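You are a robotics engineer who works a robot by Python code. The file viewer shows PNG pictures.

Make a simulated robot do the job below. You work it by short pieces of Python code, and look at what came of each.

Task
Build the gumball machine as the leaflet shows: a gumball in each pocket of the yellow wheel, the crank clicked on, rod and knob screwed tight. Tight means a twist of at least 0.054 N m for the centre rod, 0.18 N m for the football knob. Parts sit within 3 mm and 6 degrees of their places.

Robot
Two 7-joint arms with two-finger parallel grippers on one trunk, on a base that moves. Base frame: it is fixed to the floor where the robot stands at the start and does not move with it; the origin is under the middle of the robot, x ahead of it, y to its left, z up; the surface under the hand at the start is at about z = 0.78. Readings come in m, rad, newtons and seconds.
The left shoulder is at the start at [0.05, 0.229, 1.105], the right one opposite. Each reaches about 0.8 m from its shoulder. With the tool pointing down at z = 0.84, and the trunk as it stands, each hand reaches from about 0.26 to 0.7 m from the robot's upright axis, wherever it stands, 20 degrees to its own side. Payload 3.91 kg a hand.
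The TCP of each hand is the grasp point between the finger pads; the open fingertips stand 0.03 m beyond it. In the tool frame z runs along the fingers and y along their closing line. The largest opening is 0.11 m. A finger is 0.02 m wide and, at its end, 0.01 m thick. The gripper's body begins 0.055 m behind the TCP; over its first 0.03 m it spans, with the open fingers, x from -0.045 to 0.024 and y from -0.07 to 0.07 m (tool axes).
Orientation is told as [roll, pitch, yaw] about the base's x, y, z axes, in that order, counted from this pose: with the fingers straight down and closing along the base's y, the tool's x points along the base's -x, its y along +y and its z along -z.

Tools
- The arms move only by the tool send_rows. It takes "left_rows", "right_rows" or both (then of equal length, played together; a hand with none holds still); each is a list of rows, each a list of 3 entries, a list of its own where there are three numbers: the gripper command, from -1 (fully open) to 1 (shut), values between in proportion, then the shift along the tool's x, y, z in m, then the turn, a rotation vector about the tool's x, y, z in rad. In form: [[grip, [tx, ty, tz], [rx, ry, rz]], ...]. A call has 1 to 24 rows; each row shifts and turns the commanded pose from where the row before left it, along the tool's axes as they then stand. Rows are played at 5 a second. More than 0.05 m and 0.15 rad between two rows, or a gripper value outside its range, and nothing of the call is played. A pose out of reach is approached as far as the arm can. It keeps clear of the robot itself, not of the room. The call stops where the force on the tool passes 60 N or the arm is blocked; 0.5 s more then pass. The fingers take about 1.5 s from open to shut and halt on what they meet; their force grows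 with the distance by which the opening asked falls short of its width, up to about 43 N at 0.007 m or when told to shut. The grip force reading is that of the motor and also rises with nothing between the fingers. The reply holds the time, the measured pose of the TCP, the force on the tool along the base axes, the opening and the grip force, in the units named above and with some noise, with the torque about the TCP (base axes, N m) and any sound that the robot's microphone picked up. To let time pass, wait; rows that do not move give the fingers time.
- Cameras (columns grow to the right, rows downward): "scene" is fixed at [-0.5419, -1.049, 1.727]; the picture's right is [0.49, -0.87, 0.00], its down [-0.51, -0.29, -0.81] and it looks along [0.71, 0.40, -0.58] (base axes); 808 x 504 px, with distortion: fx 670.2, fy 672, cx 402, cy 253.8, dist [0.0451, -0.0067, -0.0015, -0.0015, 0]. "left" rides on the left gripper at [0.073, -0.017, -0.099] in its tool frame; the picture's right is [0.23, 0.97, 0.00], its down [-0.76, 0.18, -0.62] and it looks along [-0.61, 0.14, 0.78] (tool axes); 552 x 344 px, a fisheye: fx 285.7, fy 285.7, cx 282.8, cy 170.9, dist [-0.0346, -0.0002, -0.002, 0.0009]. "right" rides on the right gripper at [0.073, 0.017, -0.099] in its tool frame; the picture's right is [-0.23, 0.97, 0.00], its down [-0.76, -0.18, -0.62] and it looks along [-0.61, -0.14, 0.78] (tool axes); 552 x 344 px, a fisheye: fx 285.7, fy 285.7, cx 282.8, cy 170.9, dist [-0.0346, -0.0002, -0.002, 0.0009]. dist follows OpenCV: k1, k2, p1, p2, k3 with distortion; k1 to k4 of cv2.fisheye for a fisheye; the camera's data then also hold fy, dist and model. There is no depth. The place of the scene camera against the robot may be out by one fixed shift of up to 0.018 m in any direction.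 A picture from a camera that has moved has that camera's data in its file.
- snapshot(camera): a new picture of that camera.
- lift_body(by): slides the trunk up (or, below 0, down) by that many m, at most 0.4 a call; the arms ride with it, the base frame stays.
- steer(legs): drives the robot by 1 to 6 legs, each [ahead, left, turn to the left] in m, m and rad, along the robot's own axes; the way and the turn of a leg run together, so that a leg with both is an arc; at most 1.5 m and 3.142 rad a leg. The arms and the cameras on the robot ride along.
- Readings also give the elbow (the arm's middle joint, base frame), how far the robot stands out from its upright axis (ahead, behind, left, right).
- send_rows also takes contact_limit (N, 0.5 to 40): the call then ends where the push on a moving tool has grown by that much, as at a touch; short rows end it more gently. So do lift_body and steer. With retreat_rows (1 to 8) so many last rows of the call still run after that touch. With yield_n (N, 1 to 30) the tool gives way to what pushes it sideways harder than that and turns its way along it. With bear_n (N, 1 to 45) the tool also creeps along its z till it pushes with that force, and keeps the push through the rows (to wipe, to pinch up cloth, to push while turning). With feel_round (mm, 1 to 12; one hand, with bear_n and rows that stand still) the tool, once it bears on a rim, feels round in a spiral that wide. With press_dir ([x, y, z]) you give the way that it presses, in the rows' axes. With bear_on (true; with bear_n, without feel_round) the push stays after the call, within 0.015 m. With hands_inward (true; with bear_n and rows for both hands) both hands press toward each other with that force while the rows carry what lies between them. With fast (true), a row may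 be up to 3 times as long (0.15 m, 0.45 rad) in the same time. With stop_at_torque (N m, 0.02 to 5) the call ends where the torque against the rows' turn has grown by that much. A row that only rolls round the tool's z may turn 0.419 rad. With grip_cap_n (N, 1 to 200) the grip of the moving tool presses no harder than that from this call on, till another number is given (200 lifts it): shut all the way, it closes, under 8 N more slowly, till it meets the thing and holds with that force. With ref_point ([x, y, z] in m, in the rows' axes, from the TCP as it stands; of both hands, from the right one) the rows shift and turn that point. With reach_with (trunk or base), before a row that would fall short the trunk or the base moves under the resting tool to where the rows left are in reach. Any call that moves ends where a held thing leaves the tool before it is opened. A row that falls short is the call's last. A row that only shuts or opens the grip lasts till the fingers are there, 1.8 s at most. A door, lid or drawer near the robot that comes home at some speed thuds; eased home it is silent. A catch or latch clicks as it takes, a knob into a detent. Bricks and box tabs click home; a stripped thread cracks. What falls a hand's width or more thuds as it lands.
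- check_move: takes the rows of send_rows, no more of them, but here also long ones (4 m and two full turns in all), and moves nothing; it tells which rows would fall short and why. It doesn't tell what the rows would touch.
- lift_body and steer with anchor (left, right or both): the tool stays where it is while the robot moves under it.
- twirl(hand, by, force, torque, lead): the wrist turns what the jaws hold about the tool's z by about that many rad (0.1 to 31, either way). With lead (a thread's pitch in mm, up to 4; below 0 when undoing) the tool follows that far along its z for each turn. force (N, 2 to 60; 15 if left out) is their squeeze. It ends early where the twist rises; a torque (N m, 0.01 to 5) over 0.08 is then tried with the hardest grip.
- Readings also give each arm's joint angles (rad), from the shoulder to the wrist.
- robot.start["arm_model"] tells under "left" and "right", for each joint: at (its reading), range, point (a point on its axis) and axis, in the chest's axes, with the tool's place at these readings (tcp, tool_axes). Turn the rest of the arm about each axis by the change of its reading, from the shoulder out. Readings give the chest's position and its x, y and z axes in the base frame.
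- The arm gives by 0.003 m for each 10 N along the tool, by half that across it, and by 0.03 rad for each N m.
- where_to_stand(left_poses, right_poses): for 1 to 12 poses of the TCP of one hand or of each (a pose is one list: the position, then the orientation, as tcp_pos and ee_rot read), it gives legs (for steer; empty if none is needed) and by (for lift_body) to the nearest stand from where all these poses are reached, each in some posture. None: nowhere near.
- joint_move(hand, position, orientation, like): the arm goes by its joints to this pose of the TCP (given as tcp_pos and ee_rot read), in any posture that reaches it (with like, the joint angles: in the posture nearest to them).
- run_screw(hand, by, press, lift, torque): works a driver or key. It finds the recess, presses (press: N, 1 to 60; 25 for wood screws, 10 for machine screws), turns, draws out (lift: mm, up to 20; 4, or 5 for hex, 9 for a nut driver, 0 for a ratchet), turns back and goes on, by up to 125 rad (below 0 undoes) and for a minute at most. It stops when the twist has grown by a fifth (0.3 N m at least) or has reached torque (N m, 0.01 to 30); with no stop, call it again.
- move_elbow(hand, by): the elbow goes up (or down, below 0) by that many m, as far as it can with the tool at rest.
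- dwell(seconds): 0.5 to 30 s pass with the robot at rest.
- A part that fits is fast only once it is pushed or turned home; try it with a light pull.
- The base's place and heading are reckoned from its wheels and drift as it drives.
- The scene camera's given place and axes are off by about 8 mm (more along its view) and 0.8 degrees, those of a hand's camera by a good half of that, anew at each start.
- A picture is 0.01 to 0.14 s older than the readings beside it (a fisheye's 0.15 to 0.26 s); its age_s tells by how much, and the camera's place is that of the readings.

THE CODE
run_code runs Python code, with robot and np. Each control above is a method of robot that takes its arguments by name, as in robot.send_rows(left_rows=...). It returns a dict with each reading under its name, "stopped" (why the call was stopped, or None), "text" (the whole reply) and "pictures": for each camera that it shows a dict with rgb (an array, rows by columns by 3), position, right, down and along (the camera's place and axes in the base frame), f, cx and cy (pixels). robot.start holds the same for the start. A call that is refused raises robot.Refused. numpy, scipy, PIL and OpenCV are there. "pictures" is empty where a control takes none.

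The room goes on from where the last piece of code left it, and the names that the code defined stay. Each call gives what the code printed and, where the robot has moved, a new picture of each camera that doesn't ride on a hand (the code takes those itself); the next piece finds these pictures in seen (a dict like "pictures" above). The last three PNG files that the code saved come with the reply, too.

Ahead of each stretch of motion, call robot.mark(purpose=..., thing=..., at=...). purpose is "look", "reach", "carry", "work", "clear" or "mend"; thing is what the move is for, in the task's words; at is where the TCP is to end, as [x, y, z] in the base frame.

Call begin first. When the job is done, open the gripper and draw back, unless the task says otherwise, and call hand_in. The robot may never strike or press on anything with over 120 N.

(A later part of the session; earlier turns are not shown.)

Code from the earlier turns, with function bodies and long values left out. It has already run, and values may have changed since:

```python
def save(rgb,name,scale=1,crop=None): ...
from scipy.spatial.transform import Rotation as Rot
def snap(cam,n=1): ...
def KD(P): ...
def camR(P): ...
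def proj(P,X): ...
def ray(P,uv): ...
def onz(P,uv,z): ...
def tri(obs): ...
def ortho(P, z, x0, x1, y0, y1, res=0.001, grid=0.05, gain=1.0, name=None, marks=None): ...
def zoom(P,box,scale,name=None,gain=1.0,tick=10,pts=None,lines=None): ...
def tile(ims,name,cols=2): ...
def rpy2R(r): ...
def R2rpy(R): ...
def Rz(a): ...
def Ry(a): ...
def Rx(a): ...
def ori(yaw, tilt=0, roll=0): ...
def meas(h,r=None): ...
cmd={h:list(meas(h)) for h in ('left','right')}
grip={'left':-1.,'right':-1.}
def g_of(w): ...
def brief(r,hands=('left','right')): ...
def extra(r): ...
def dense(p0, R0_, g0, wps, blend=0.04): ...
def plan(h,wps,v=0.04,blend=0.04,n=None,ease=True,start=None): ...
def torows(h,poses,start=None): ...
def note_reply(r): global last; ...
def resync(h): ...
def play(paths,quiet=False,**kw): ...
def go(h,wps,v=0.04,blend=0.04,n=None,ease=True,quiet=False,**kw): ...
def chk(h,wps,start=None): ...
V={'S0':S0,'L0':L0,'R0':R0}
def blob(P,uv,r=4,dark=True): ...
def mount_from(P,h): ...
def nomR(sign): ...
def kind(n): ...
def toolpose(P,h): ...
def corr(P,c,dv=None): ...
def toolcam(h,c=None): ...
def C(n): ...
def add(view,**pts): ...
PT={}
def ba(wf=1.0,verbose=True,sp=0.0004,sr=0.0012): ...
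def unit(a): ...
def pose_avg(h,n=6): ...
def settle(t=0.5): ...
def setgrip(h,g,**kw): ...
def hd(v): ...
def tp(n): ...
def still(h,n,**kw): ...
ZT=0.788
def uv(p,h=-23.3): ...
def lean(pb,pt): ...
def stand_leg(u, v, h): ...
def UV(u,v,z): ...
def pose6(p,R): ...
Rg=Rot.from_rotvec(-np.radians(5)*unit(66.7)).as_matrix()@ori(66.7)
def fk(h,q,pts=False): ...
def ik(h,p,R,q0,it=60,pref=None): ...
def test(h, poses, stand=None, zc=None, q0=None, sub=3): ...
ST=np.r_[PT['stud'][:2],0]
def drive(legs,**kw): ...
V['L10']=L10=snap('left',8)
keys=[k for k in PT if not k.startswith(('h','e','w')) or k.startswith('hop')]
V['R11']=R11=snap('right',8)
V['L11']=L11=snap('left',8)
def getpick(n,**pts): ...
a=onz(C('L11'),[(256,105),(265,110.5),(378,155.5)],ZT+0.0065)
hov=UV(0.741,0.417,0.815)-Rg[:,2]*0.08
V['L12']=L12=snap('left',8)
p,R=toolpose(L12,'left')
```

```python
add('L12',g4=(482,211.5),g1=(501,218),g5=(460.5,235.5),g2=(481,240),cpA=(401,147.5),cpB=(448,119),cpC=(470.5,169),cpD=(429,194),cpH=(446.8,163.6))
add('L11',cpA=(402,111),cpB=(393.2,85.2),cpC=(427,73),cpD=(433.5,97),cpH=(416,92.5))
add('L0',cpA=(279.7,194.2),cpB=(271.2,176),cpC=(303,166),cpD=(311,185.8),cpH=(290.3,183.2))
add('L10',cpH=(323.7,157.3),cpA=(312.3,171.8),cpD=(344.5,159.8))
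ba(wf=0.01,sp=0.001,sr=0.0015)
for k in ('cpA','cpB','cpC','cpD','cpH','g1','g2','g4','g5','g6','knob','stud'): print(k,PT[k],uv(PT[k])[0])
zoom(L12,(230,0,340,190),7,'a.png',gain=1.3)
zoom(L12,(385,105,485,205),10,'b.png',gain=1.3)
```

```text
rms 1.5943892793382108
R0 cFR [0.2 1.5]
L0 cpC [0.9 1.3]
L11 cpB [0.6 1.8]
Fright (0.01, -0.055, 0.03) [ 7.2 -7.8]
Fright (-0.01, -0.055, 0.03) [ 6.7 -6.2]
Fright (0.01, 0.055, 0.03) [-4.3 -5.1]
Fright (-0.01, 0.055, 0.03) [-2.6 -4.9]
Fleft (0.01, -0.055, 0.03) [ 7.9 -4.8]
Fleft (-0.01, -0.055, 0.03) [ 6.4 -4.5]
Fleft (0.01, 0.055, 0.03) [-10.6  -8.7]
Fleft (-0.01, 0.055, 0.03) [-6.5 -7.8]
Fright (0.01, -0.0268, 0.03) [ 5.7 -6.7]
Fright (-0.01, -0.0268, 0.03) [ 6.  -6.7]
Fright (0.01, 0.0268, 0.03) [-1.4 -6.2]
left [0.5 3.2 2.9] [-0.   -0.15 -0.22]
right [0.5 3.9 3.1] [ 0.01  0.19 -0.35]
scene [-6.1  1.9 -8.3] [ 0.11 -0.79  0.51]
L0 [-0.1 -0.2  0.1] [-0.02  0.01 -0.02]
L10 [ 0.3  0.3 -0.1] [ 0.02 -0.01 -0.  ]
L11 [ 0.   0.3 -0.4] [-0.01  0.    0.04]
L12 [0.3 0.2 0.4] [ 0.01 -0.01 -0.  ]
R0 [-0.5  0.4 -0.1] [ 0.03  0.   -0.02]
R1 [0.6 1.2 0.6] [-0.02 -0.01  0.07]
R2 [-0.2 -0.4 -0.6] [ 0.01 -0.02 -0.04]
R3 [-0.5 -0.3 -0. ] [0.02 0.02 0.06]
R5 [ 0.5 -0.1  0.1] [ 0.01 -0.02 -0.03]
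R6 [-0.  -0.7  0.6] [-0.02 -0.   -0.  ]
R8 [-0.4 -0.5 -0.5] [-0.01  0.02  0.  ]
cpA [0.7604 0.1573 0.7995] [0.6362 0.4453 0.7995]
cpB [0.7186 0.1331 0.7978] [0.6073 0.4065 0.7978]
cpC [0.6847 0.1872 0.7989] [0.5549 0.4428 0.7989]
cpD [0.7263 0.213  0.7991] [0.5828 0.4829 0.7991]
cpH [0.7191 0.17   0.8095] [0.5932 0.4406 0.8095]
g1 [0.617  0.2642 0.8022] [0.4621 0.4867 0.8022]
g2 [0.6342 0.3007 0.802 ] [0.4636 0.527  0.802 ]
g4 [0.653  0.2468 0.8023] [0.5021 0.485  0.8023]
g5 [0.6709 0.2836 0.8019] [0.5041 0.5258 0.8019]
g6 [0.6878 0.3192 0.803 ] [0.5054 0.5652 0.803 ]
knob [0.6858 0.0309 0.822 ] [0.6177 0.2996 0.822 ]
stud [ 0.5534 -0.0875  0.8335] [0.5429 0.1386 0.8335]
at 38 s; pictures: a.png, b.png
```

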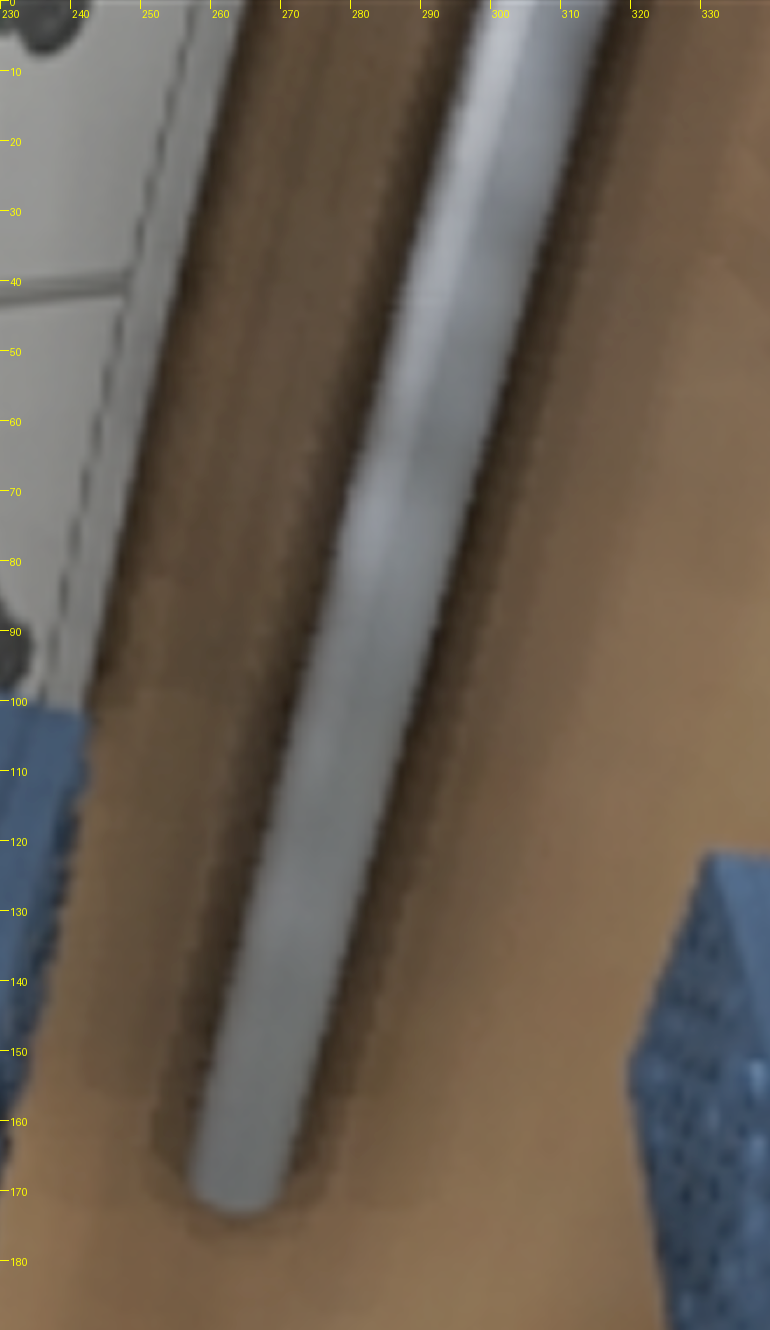

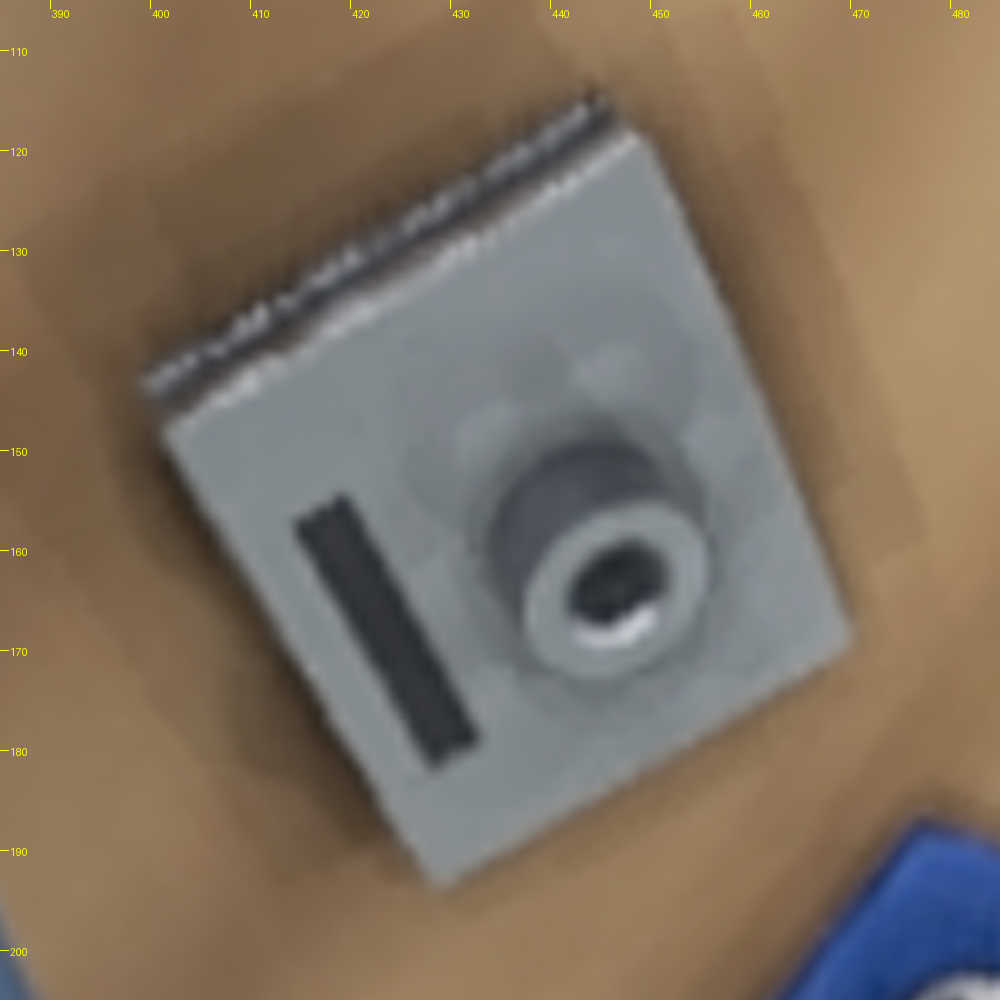

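```python
a=onz(C('L12'),[(307.5,0),(283.2,90),(263.5,170)],0.7945); print(uv(a))
print('width',np.linalg.norm(np.diff(onz(C('L12'),[(297.5,-2.5),(317.5,2.5)],0.7945),axis=0)))
b=onz(C('L11'),[(256,105),(265,110.5),(378,155.5)],0.7945); print(uv(b))
hr=hd(a[2]-a[0]); print(hr, hd(a[2]-b[1]))
hr=hd(a[2]-b[1])
G=a[2]-0.09*unit(hr); print(uv(G))
Rg=Rot.from_rotvec(-np.radians(4)*unit(hr)).as_matrix()@ori(hr)
tgt=G-Rg[:,2]*0.018
p,R=tp('L12'); off=p-cmd['left'][0]; print(off,tgt); off[2]=0
robot.mark(purpose='reach',thing='centre rod',at=list(tgt))
r=go('left',[(tgt-off-Rg[:,2]*0.025,Rg,g_of(0.028))],v=0.03)
r=go('left',[(tgt-off,Rg)],v=0.008,contact_limit=5)
settle()
V['L13']=L13=snap('left',6)
zoom(L13,(160,0,400,260),5,'a.png',tick=20,gain=1.3)
p,R=toolpose(L13,'left'); print(p,uv(p),np.degrees(R2rpy(R)))
```

```text
[[0.7405 0.3578 0.7945]
 [0.7405 0.4276 0.7945]
 [0.7401 0.5054 0.7945]]
width 0.013616197278911816
[[0.738  0.2192 0.7945]
 [0.7414 0.2366 0.7945]
 [0.7362 0.4629 0.7945]]
66.86140671772424 66.99053316789637
[[0.7405 0.4154 0.7945]]
[ 0.0004  0.0001 -0.0017] [0.8433 0.0891 0.8125]
  > left joints allow a turn about the tool's z of: [1.571, -4.538]
  > stops so far: 1
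t=38.6 stop=None
 left p=[0.8414 0.0906 0.8359] rpy=[-4.2 -0.2 66.9] F=[0.7, -0.9, 0.3] T=[0.01, 0.01, 0.04] open=0.0279 gf=0.1 q=[ 1.69  0.48 -2.17  0.95 -1.16  1.14 -1.4 ]
  err left [ 0.2  0.9 -1.5] [ 0.06 -0.29 -0.13]
  > left joints allow a turn about the tool's z of: [1.571, -4.538]
  > stops so far: 1
t=40.0 stop=None
 left p=[0.8433 0.088  0.812 ] rpy=[-4.  -0.1 66.7] F=[-0.5, 0.5, 0.9] T=[-0.01, 0.07, -0.01] open=0.0279 gf=0.2 q=[ 1.63  0.46 -2.16  0.9  -1.17  1.11 -1.41]
  err left [ 0.5 -1.  -0.5] [ 0.12 -0.   -0.3 ]
[0.8422 0.0893 0.8113] [[0.7382 0.4152 0.8113]] [-4.1852 -0.197  66.6431]
at 41 s; pictures: scene, a.png
```

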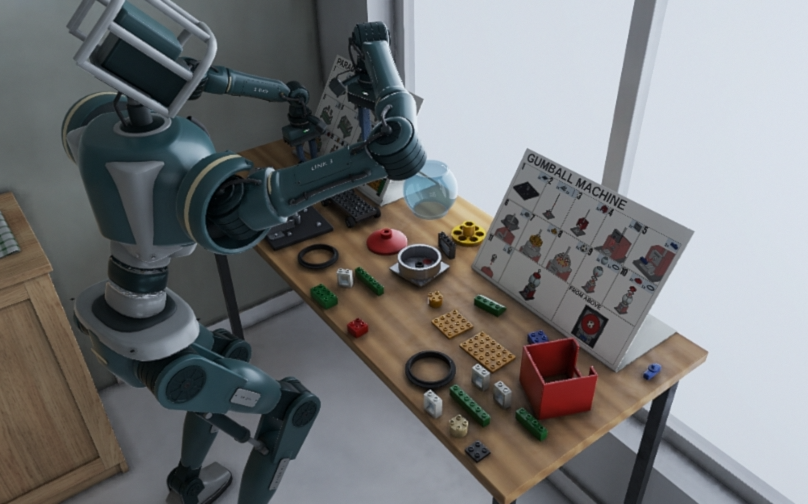

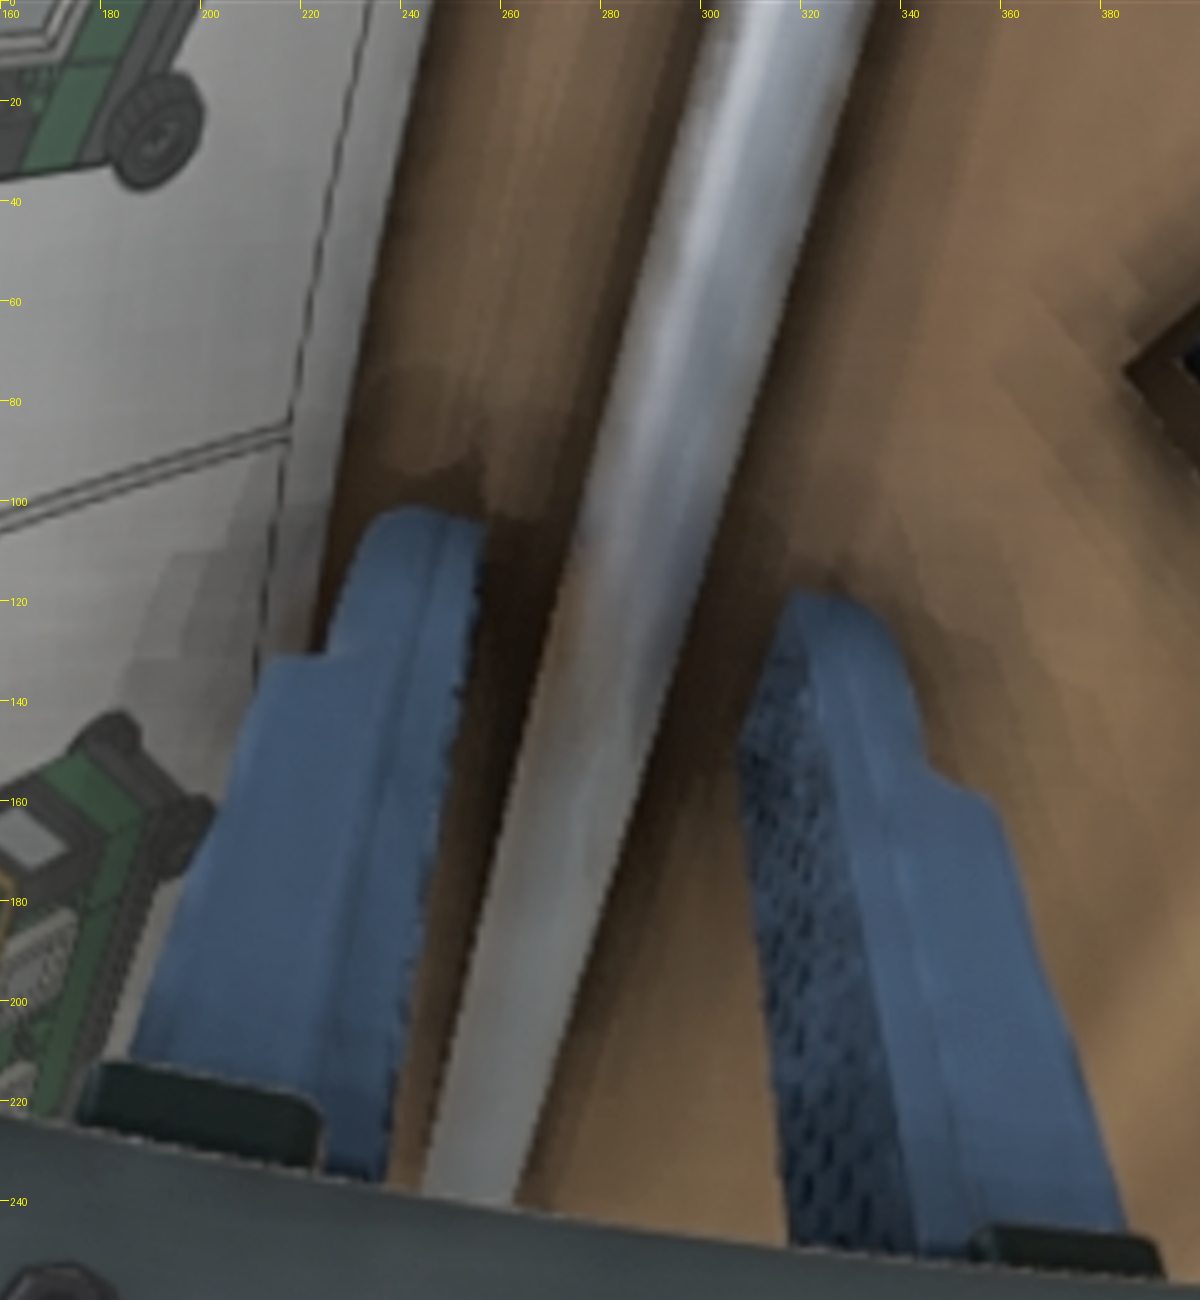

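```python
r=setgrip('left',1.0)
robot.mark(purpose='carry',thing='centre rod',at=list(ST+[0,0,0.925]-0.018*unit(-80)))
p0=cmd['left'][0].copy()
r=go('left',[(p0+[0,0,0.03]-0.003*unit(-23.3),None),(p0+[0,0,0.085]-0.015*unit(-23.3),None)],v=0.025)
r=settle(); print(r['left_mean force'],r['left_wrist_torque'])
V['L14']=L14=snap('left',6)
zoom(L14,(160,0,400,260),5,'a.png',tick=20,gain=1.3)
```

```text
> left joints allow a turn about the tool's z of: [1.571, -4.538]
  > stops so far: 1
t=41.3 stop=None
 left p=[0.8432 0.0881 0.8118] rpy=[-4.1 -0.1 66.7] F=[-0.2, 1.0, 0.1] T=[0.03, -0.01, -0.02] open=0.0108 gf=42.9 q=[ 1.63  0.46 -2.16  0.9  -1.17  1.11 -1.41]
  err left [ 0.4 -0.9 -0.7] [ 0.08 -0.11 -0.3 ]
  > left joints allow a turn about the tool's z of: [1.571, -4.363]
  > stops so far: 1
t=42.7 stop=None
 left p=[0.8284 0.0961 0.8962] rpy=[-4.1 -0.1 66.8] F=[-0.7, 0.2, -0.9] T=[0.06, -0.06, -0.01] open=0.0108 gf=43.4 q=[ 1.85  0.54 -2.19  1.09 -1.14  1.21 -1.35]
  err left [-0.7  1.2 -1.3] [ 0.08 -0.11 -0.18]
[-0.15, -0.23, -0.99] [0.03, -0.03, -0.01]
at 43 s; pictures: scene, a.png
```

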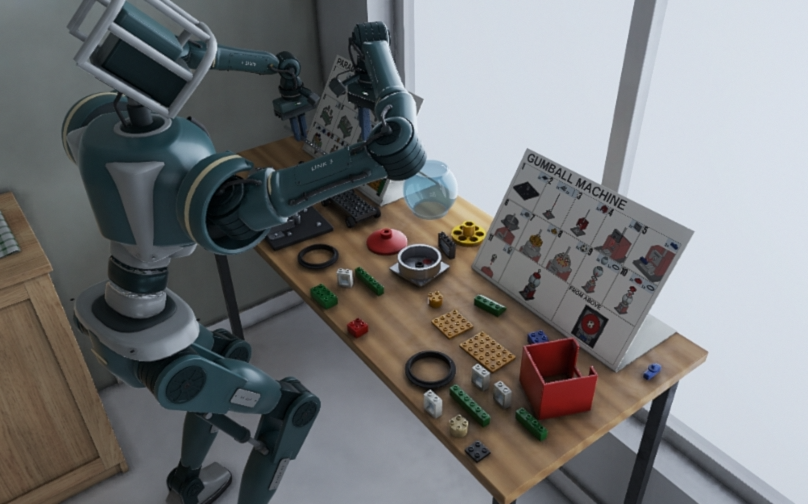

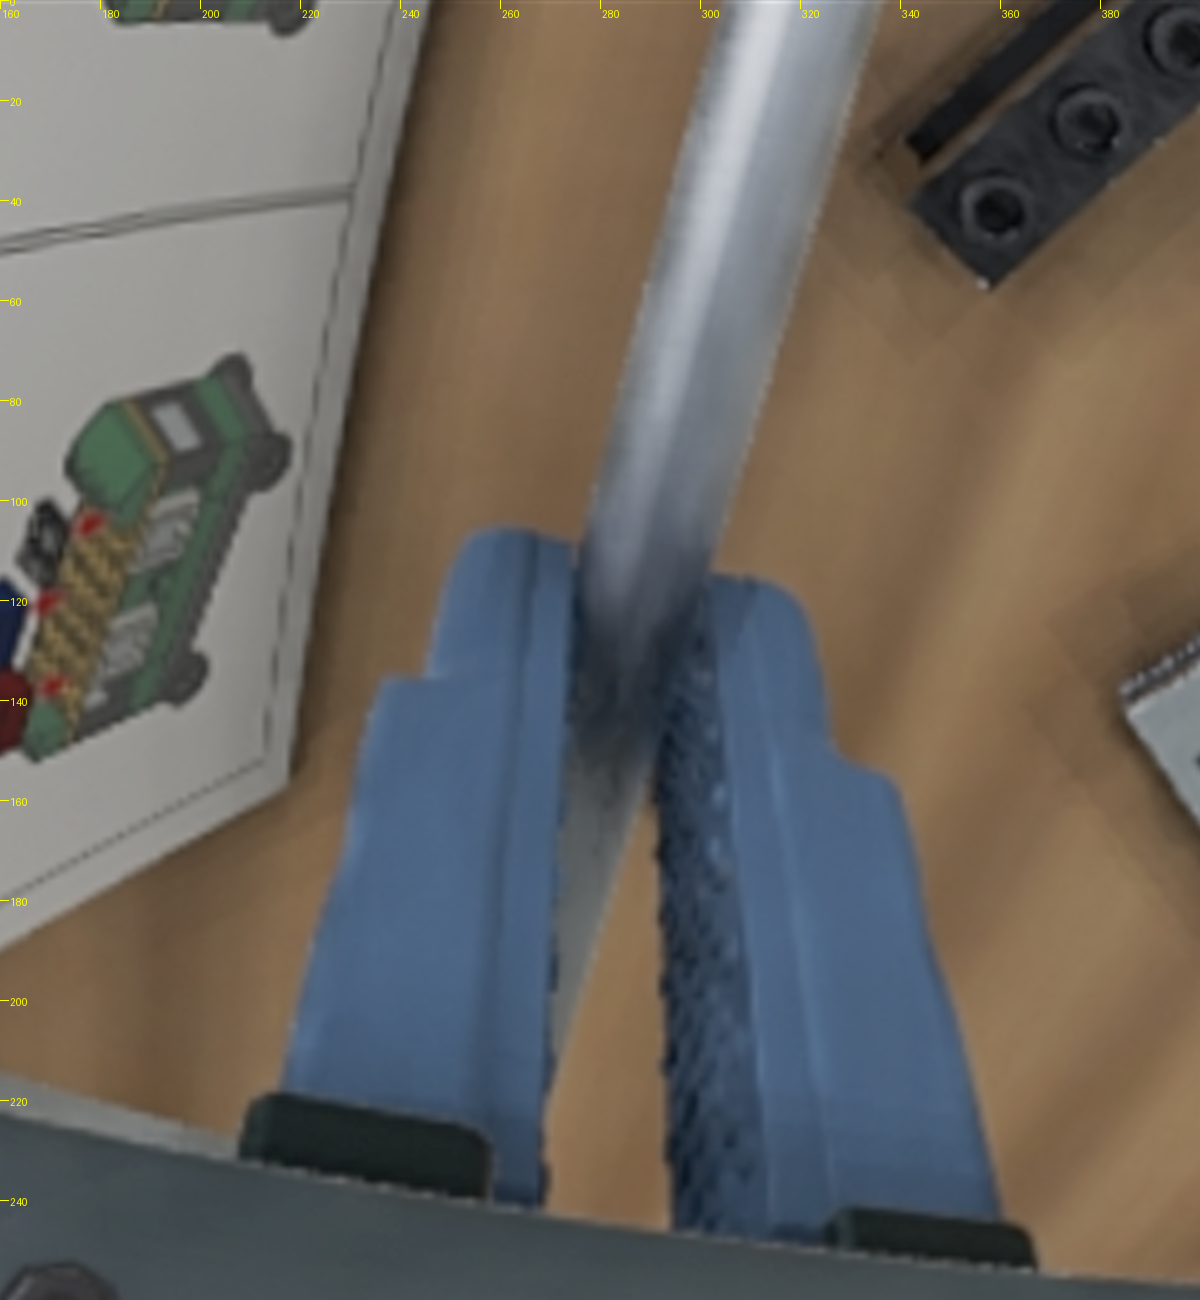

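```python
ST=np.r_[PT['stud'][:2],0]
HL=-80; RL=ori(HL,90,180)
pL=ST+[0,0,0.938]-0.017*unit(HL)
cmd['right'][1]=ori(-12.4)
wl=[(UV(0.68,0.385,0.985),cmd['left'][1]@Rot.from_rotvec(0.35*Rot.from_matrix(cmd['left'][1].T@RL).as_rotvec()).as_matrix()),(pL+[0,0,0.03]-0.03*unit(HL),RL),(pL,RL)]
wr=[(np.array([0.545,-0.27,1.19]),ori(-16),g_of(0.045)),(ST+[0,0,1.185],ori(-20),g_of(0.04))]
chk('left',wl); chk('right',wr)
test('left',[(w[0],w[1]) for w in wl]); test('right',[(w[0],w[1]) for w in wr])
pl=plan('left',wl,v=0.04,blend=0.06); pr=plan('right',wr,v=0.035)
print(len(pl),len(pr))
for p,R,g in pl: print(np.round(uv(p+R@[-0.09,0,0.017])[0],3),np.round(uv(p+R@[0.195,0,0.017])[0],3),np.round(uv(p+R@[0,0,-0.19])[0],3))
```

```text
every row is in reach
every row is in reach
left [0.777 0.085 0.985] q [ 1.67  0.92 -1.58  1.37 -1.08  1.28 -1.19] err 0.0mm 0.0deg elbow [0.34 0.53 1.12]
left [ 0.545 -0.041  0.968] q [ 0.46  1.17 -0.9   2.36 -0.39  0.13 -1.72] err 0.0mm 0.0deg elbow [0.2  0.55 0.98]
left [ 0.55  -0.071  0.938] q [ 0.5   1.04 -1.01  2.27 -0.56  0.1  -1.65] err 0.0mm 0.0deg elbow [0.23 0.53 0.95]
right [ 0.545 -0.27   1.19 ] q [ 2.43  0.56 -1.84  1.56 -0.86  1.79 -2.09] err 0.0mm 0.0deg elbow [ 0.48 -0.29  1.3 ]
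right [ 0.553 -0.087  1.185] q [ 2.39  0.09 -1.73  1.34 -0.76  1.69 -1.77] err 0.0mm 0.0deg elbow [ 0.49 -0.15  1.32]
16 10
[0.719 0.501 0.885] [0.724 0.216 0.901] [0.703 0.422 1.096]
[0.708 0.492 0.893] [0.721 0.211 0.941] [0.688 0.436 1.111]
[0.698 0.481 0.902] [0.716 0.208 0.981] [0.672 0.45  1.124]
[0.687 0.469 0.911] [0.711 0.208 1.021] [0.656 0.462 1.134]
[0.676 0.453 0.916] [0.703 0.206 1.055] [0.637 0.47  1.138]
[0.661 0.43  0.915] [0.691 0.201 1.082] [0.616 0.47  1.133]
[0.644 0.4   0.909] [0.675 0.192 1.101] [0.591 0.463 1.119]
[0.627 0.369 0.901] [0.657 0.184 1.116] [0.565 0.453 1.101]
[0.609 0.336 0.894] [0.638 0.178 1.13 ] [0.539 0.44  1.082]
[0.593 0.303 0.889] [0.619 0.173 1.141] [0.514 0.425 1.062]
[0.576 0.27  0.884] [0.598 0.169 1.15 ] [0.489 0.408 1.04 ]
[0.56  0.237 0.881] [0.576 0.167 1.157] [0.464 0.388 1.018]
[0.545 0.203 0.879] [0.554 0.165 1.161] [0.44  0.366 0.995]
[0.531 0.168 0.876] [0.532 0.162 1.161] [0.418 0.34  0.97 ]
[0.537 0.147 0.858] [0.537 0.147 1.143] [0.424 0.32  0.948]
[0.543 0.139 0.848] [0.543 0.139 1.133] [0.429 0.312 0.938]
at 43 s; pictures: scene
```

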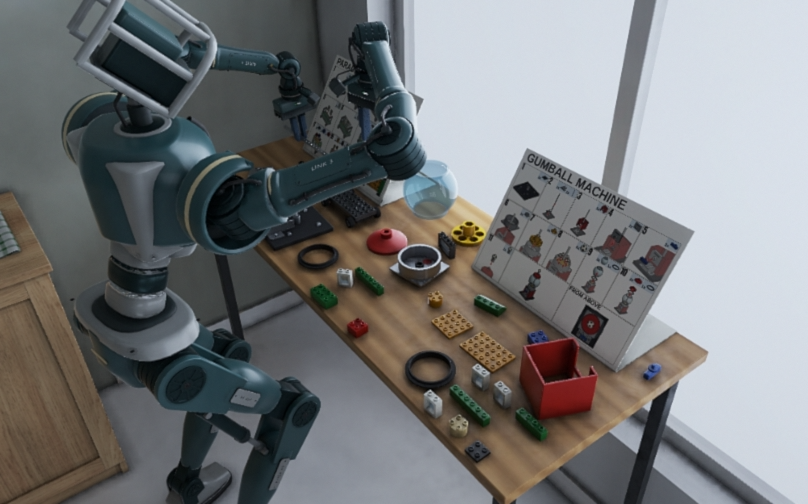

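```python
hold=lambda h,n:[(cmd[h][0],cmd[h][1],grip[h])]*n
r=play({'left':pl,'right':hold('right',9)+pr})
settle()
V['R15']=R15=snap('right',8); V['S15']=S15=snap('scene',6); V['L15']=L15=snap('left',6)
pl_,Rl_=toolpose(L15,'left'); pr_,Rr_=toolpose(R15,'right'); print(pl_,pr_)
rodpts=[pl_+Rl_@[x,0,0.017] for x in (-0.09,0,0.179,0.195)]
zoom(R15,(170,0,390,200),6,'a.png',tick=20,gain=1.3,pts=proj(C('R15'),rodpts+[PT[k] for k in ('stud','pFL','pFR','pBL','pBR','pinL','pinR')]))
zoom(S15,(220,30,380,260),5,'b.png',tick=20,gain=1.4,pts=proj(C('S2'),rodpts))
zoom(L15,(0,0,552,344),2.8,'c.png',tick=20,gain=1.2)
```

```text
> left joints allow a turn about the tool's z of: [2.094, -6.283]
  > right joints allow a turn about the tool's z of: [3.491, -1.396]
  > stops so far: 1
t=47.6 stop=None
 left p=[ 0.5512 -0.0705  0.9386] rpy=[-7.7 89.8 92.1] F=[-0.2, -0.1, -1.6] T=[-0.01, 0.04, 0.01] open=0.0108 gf=43.0 q=[ 0.6   1.06 -1.13  2.26  0.09  0.09 -2.27]
 right p=[ 0.5542 -0.0883  1.1845] rpy=[  0.   -0.4 -19.8] F=[0.3, 0.7, 0.2] T=[0.0, 0.03, -0.03] open=0.0404 gf=0.2 q=[ 2.31  0.1  -1.63  1.35 -0.86  1.74 -1.72]
  err left [0.8 0.2 0.6] [ 0.16  0.01 -0.19]
  err right [ 0.8 -0.8 -0.5] [-0.14 -0.38  0.23]
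[ 0.5517 -0.0709  0.9378] [ 0.5528 -0.0874  1.1851]
at 48 s; pictures: scene, a.png, b.png, c.png
```

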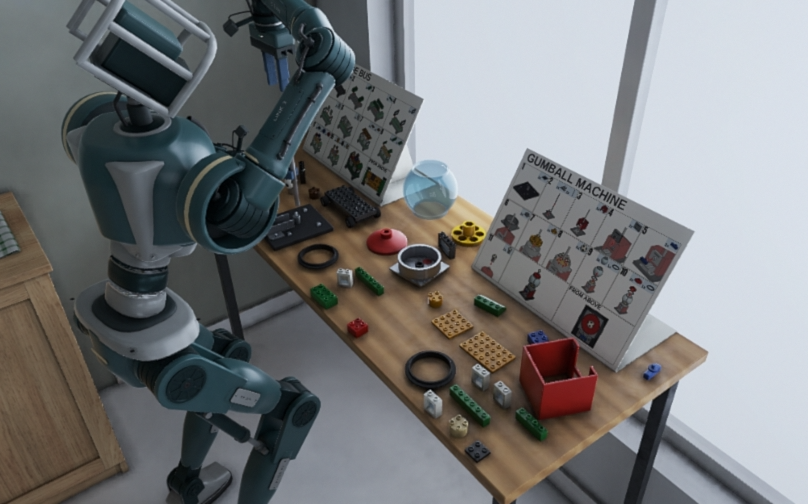

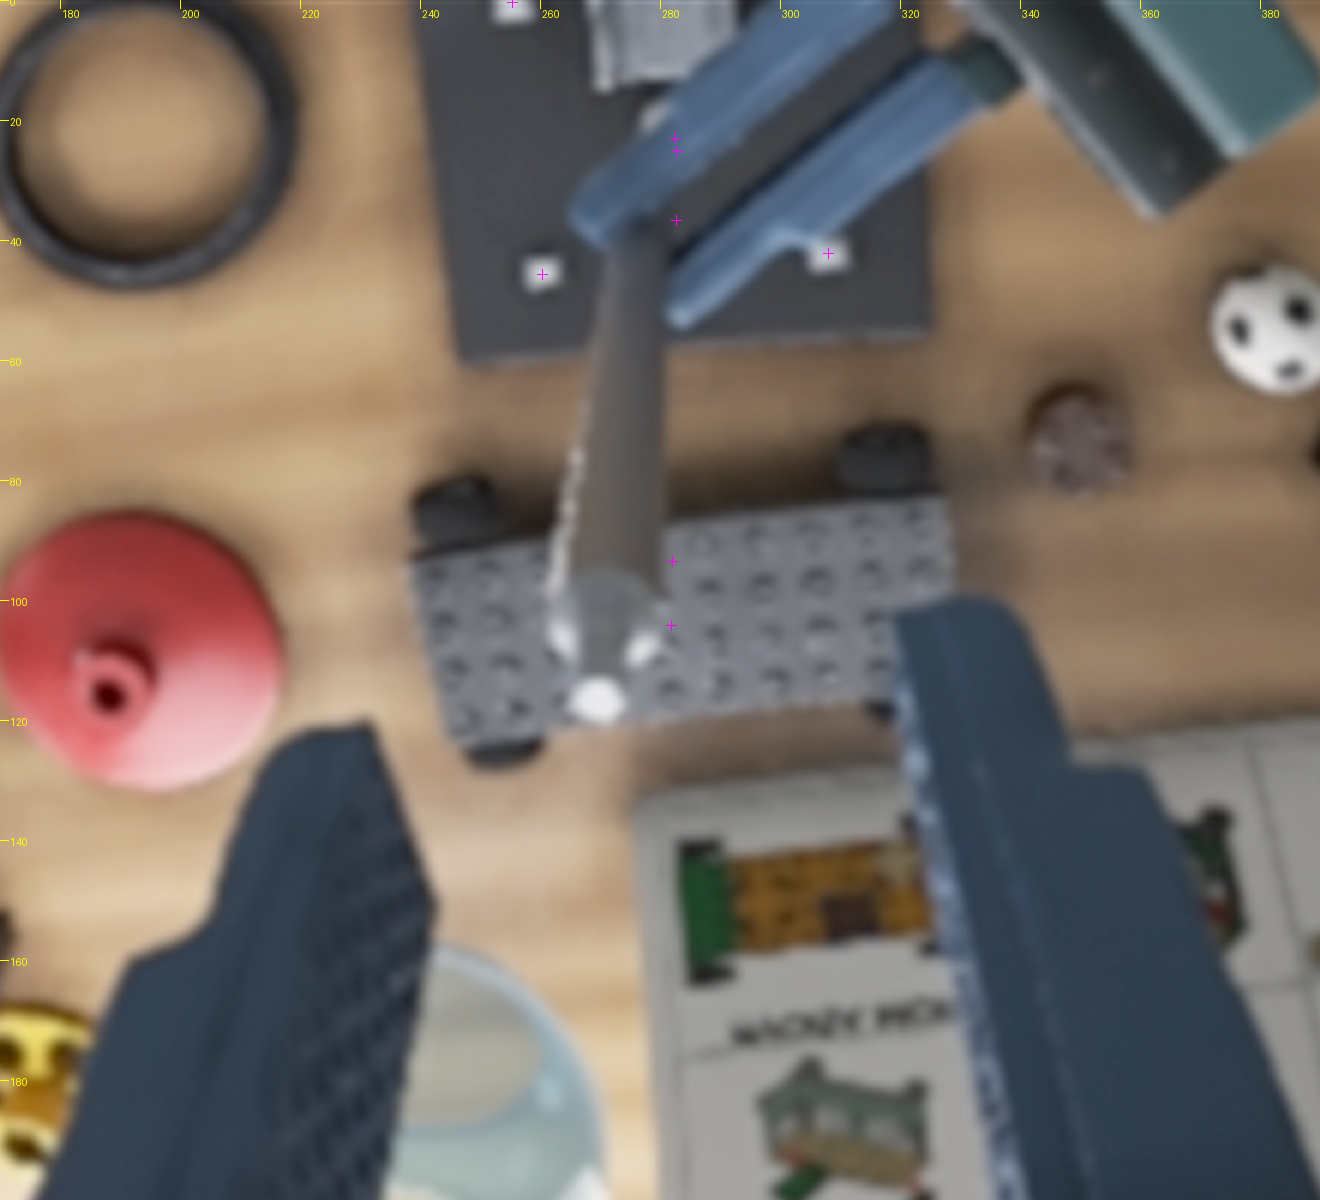

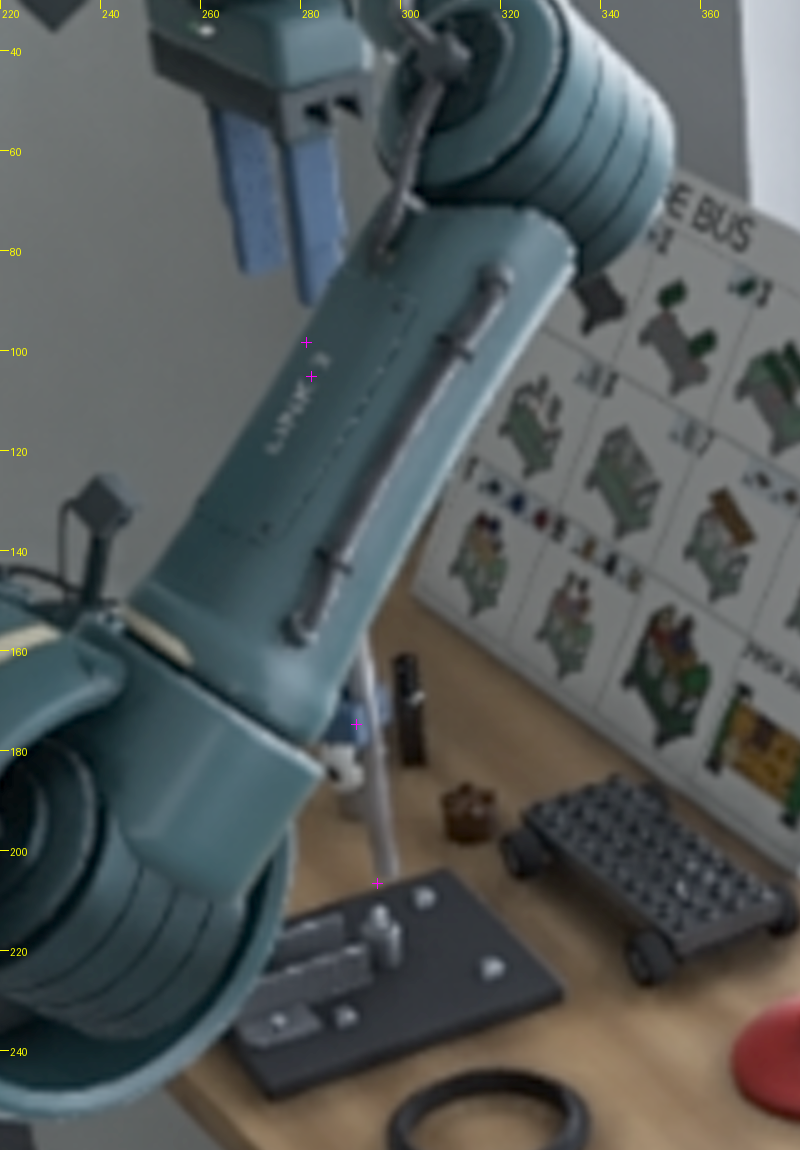

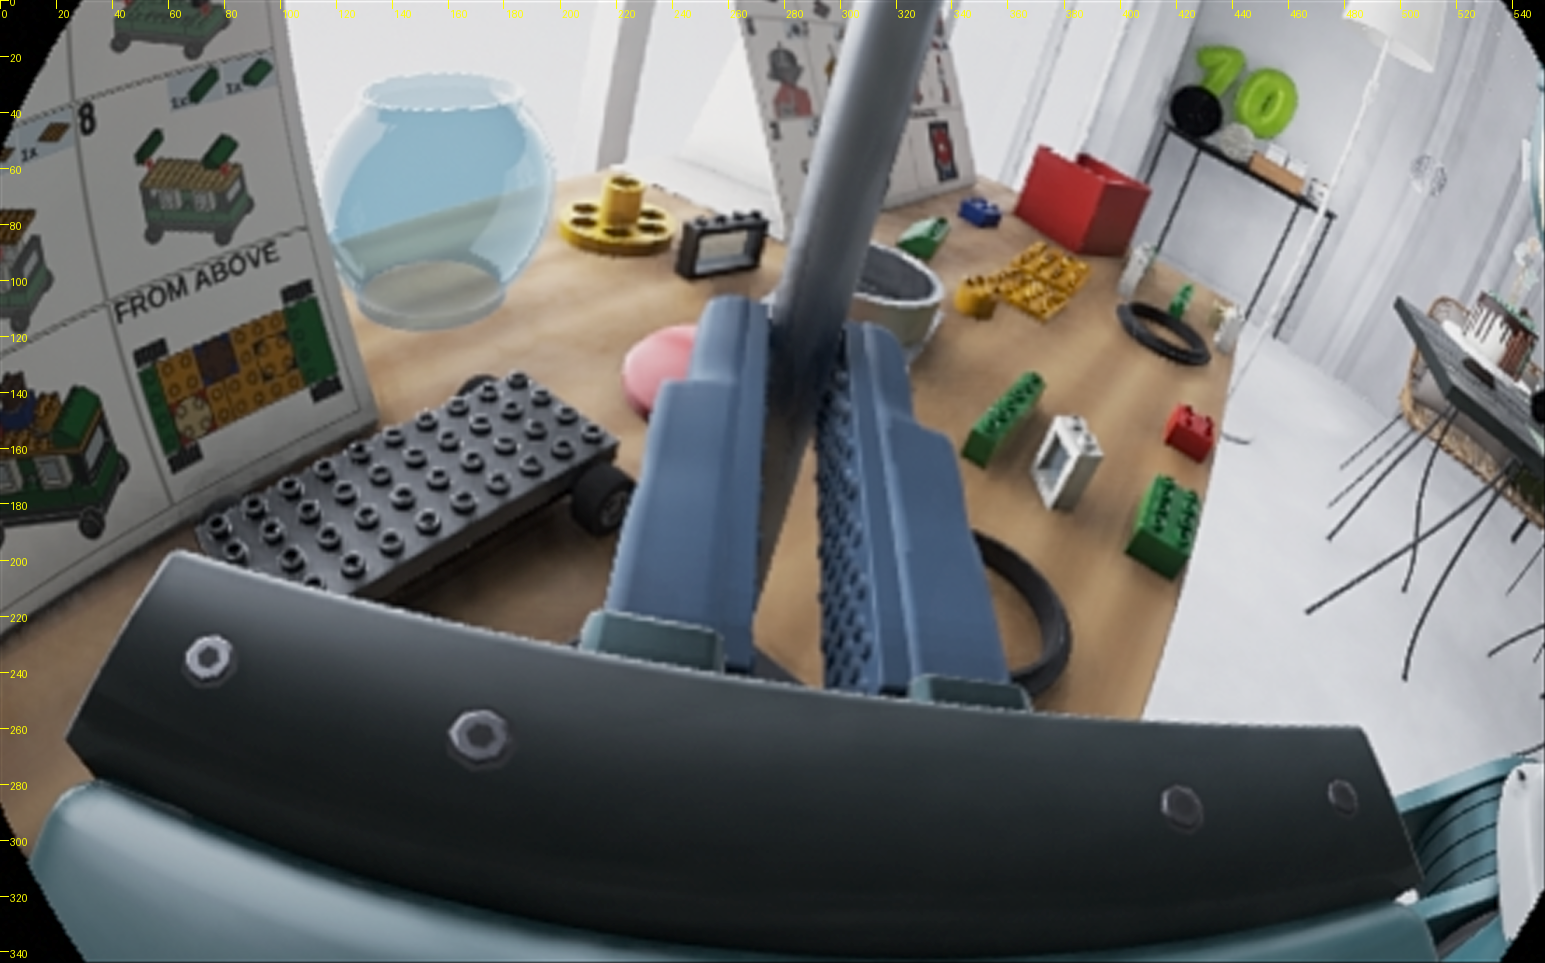

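```python
zoom(L15,(60,120,240,230),8.5,'a.png',gain=1.3)
tile([zoom(L11,(140,10,275,110),6,gain=1.4),zoom(L15,(330,70,450,210),5,gain=1.2),zoom(R15,(230,65,345,135),7,gain=1.3),zoom(L15,(190,50,290,110),8,gain=1.0)],'b.png')
```

```text
at 48 s; pictures: a.png, b.png
```

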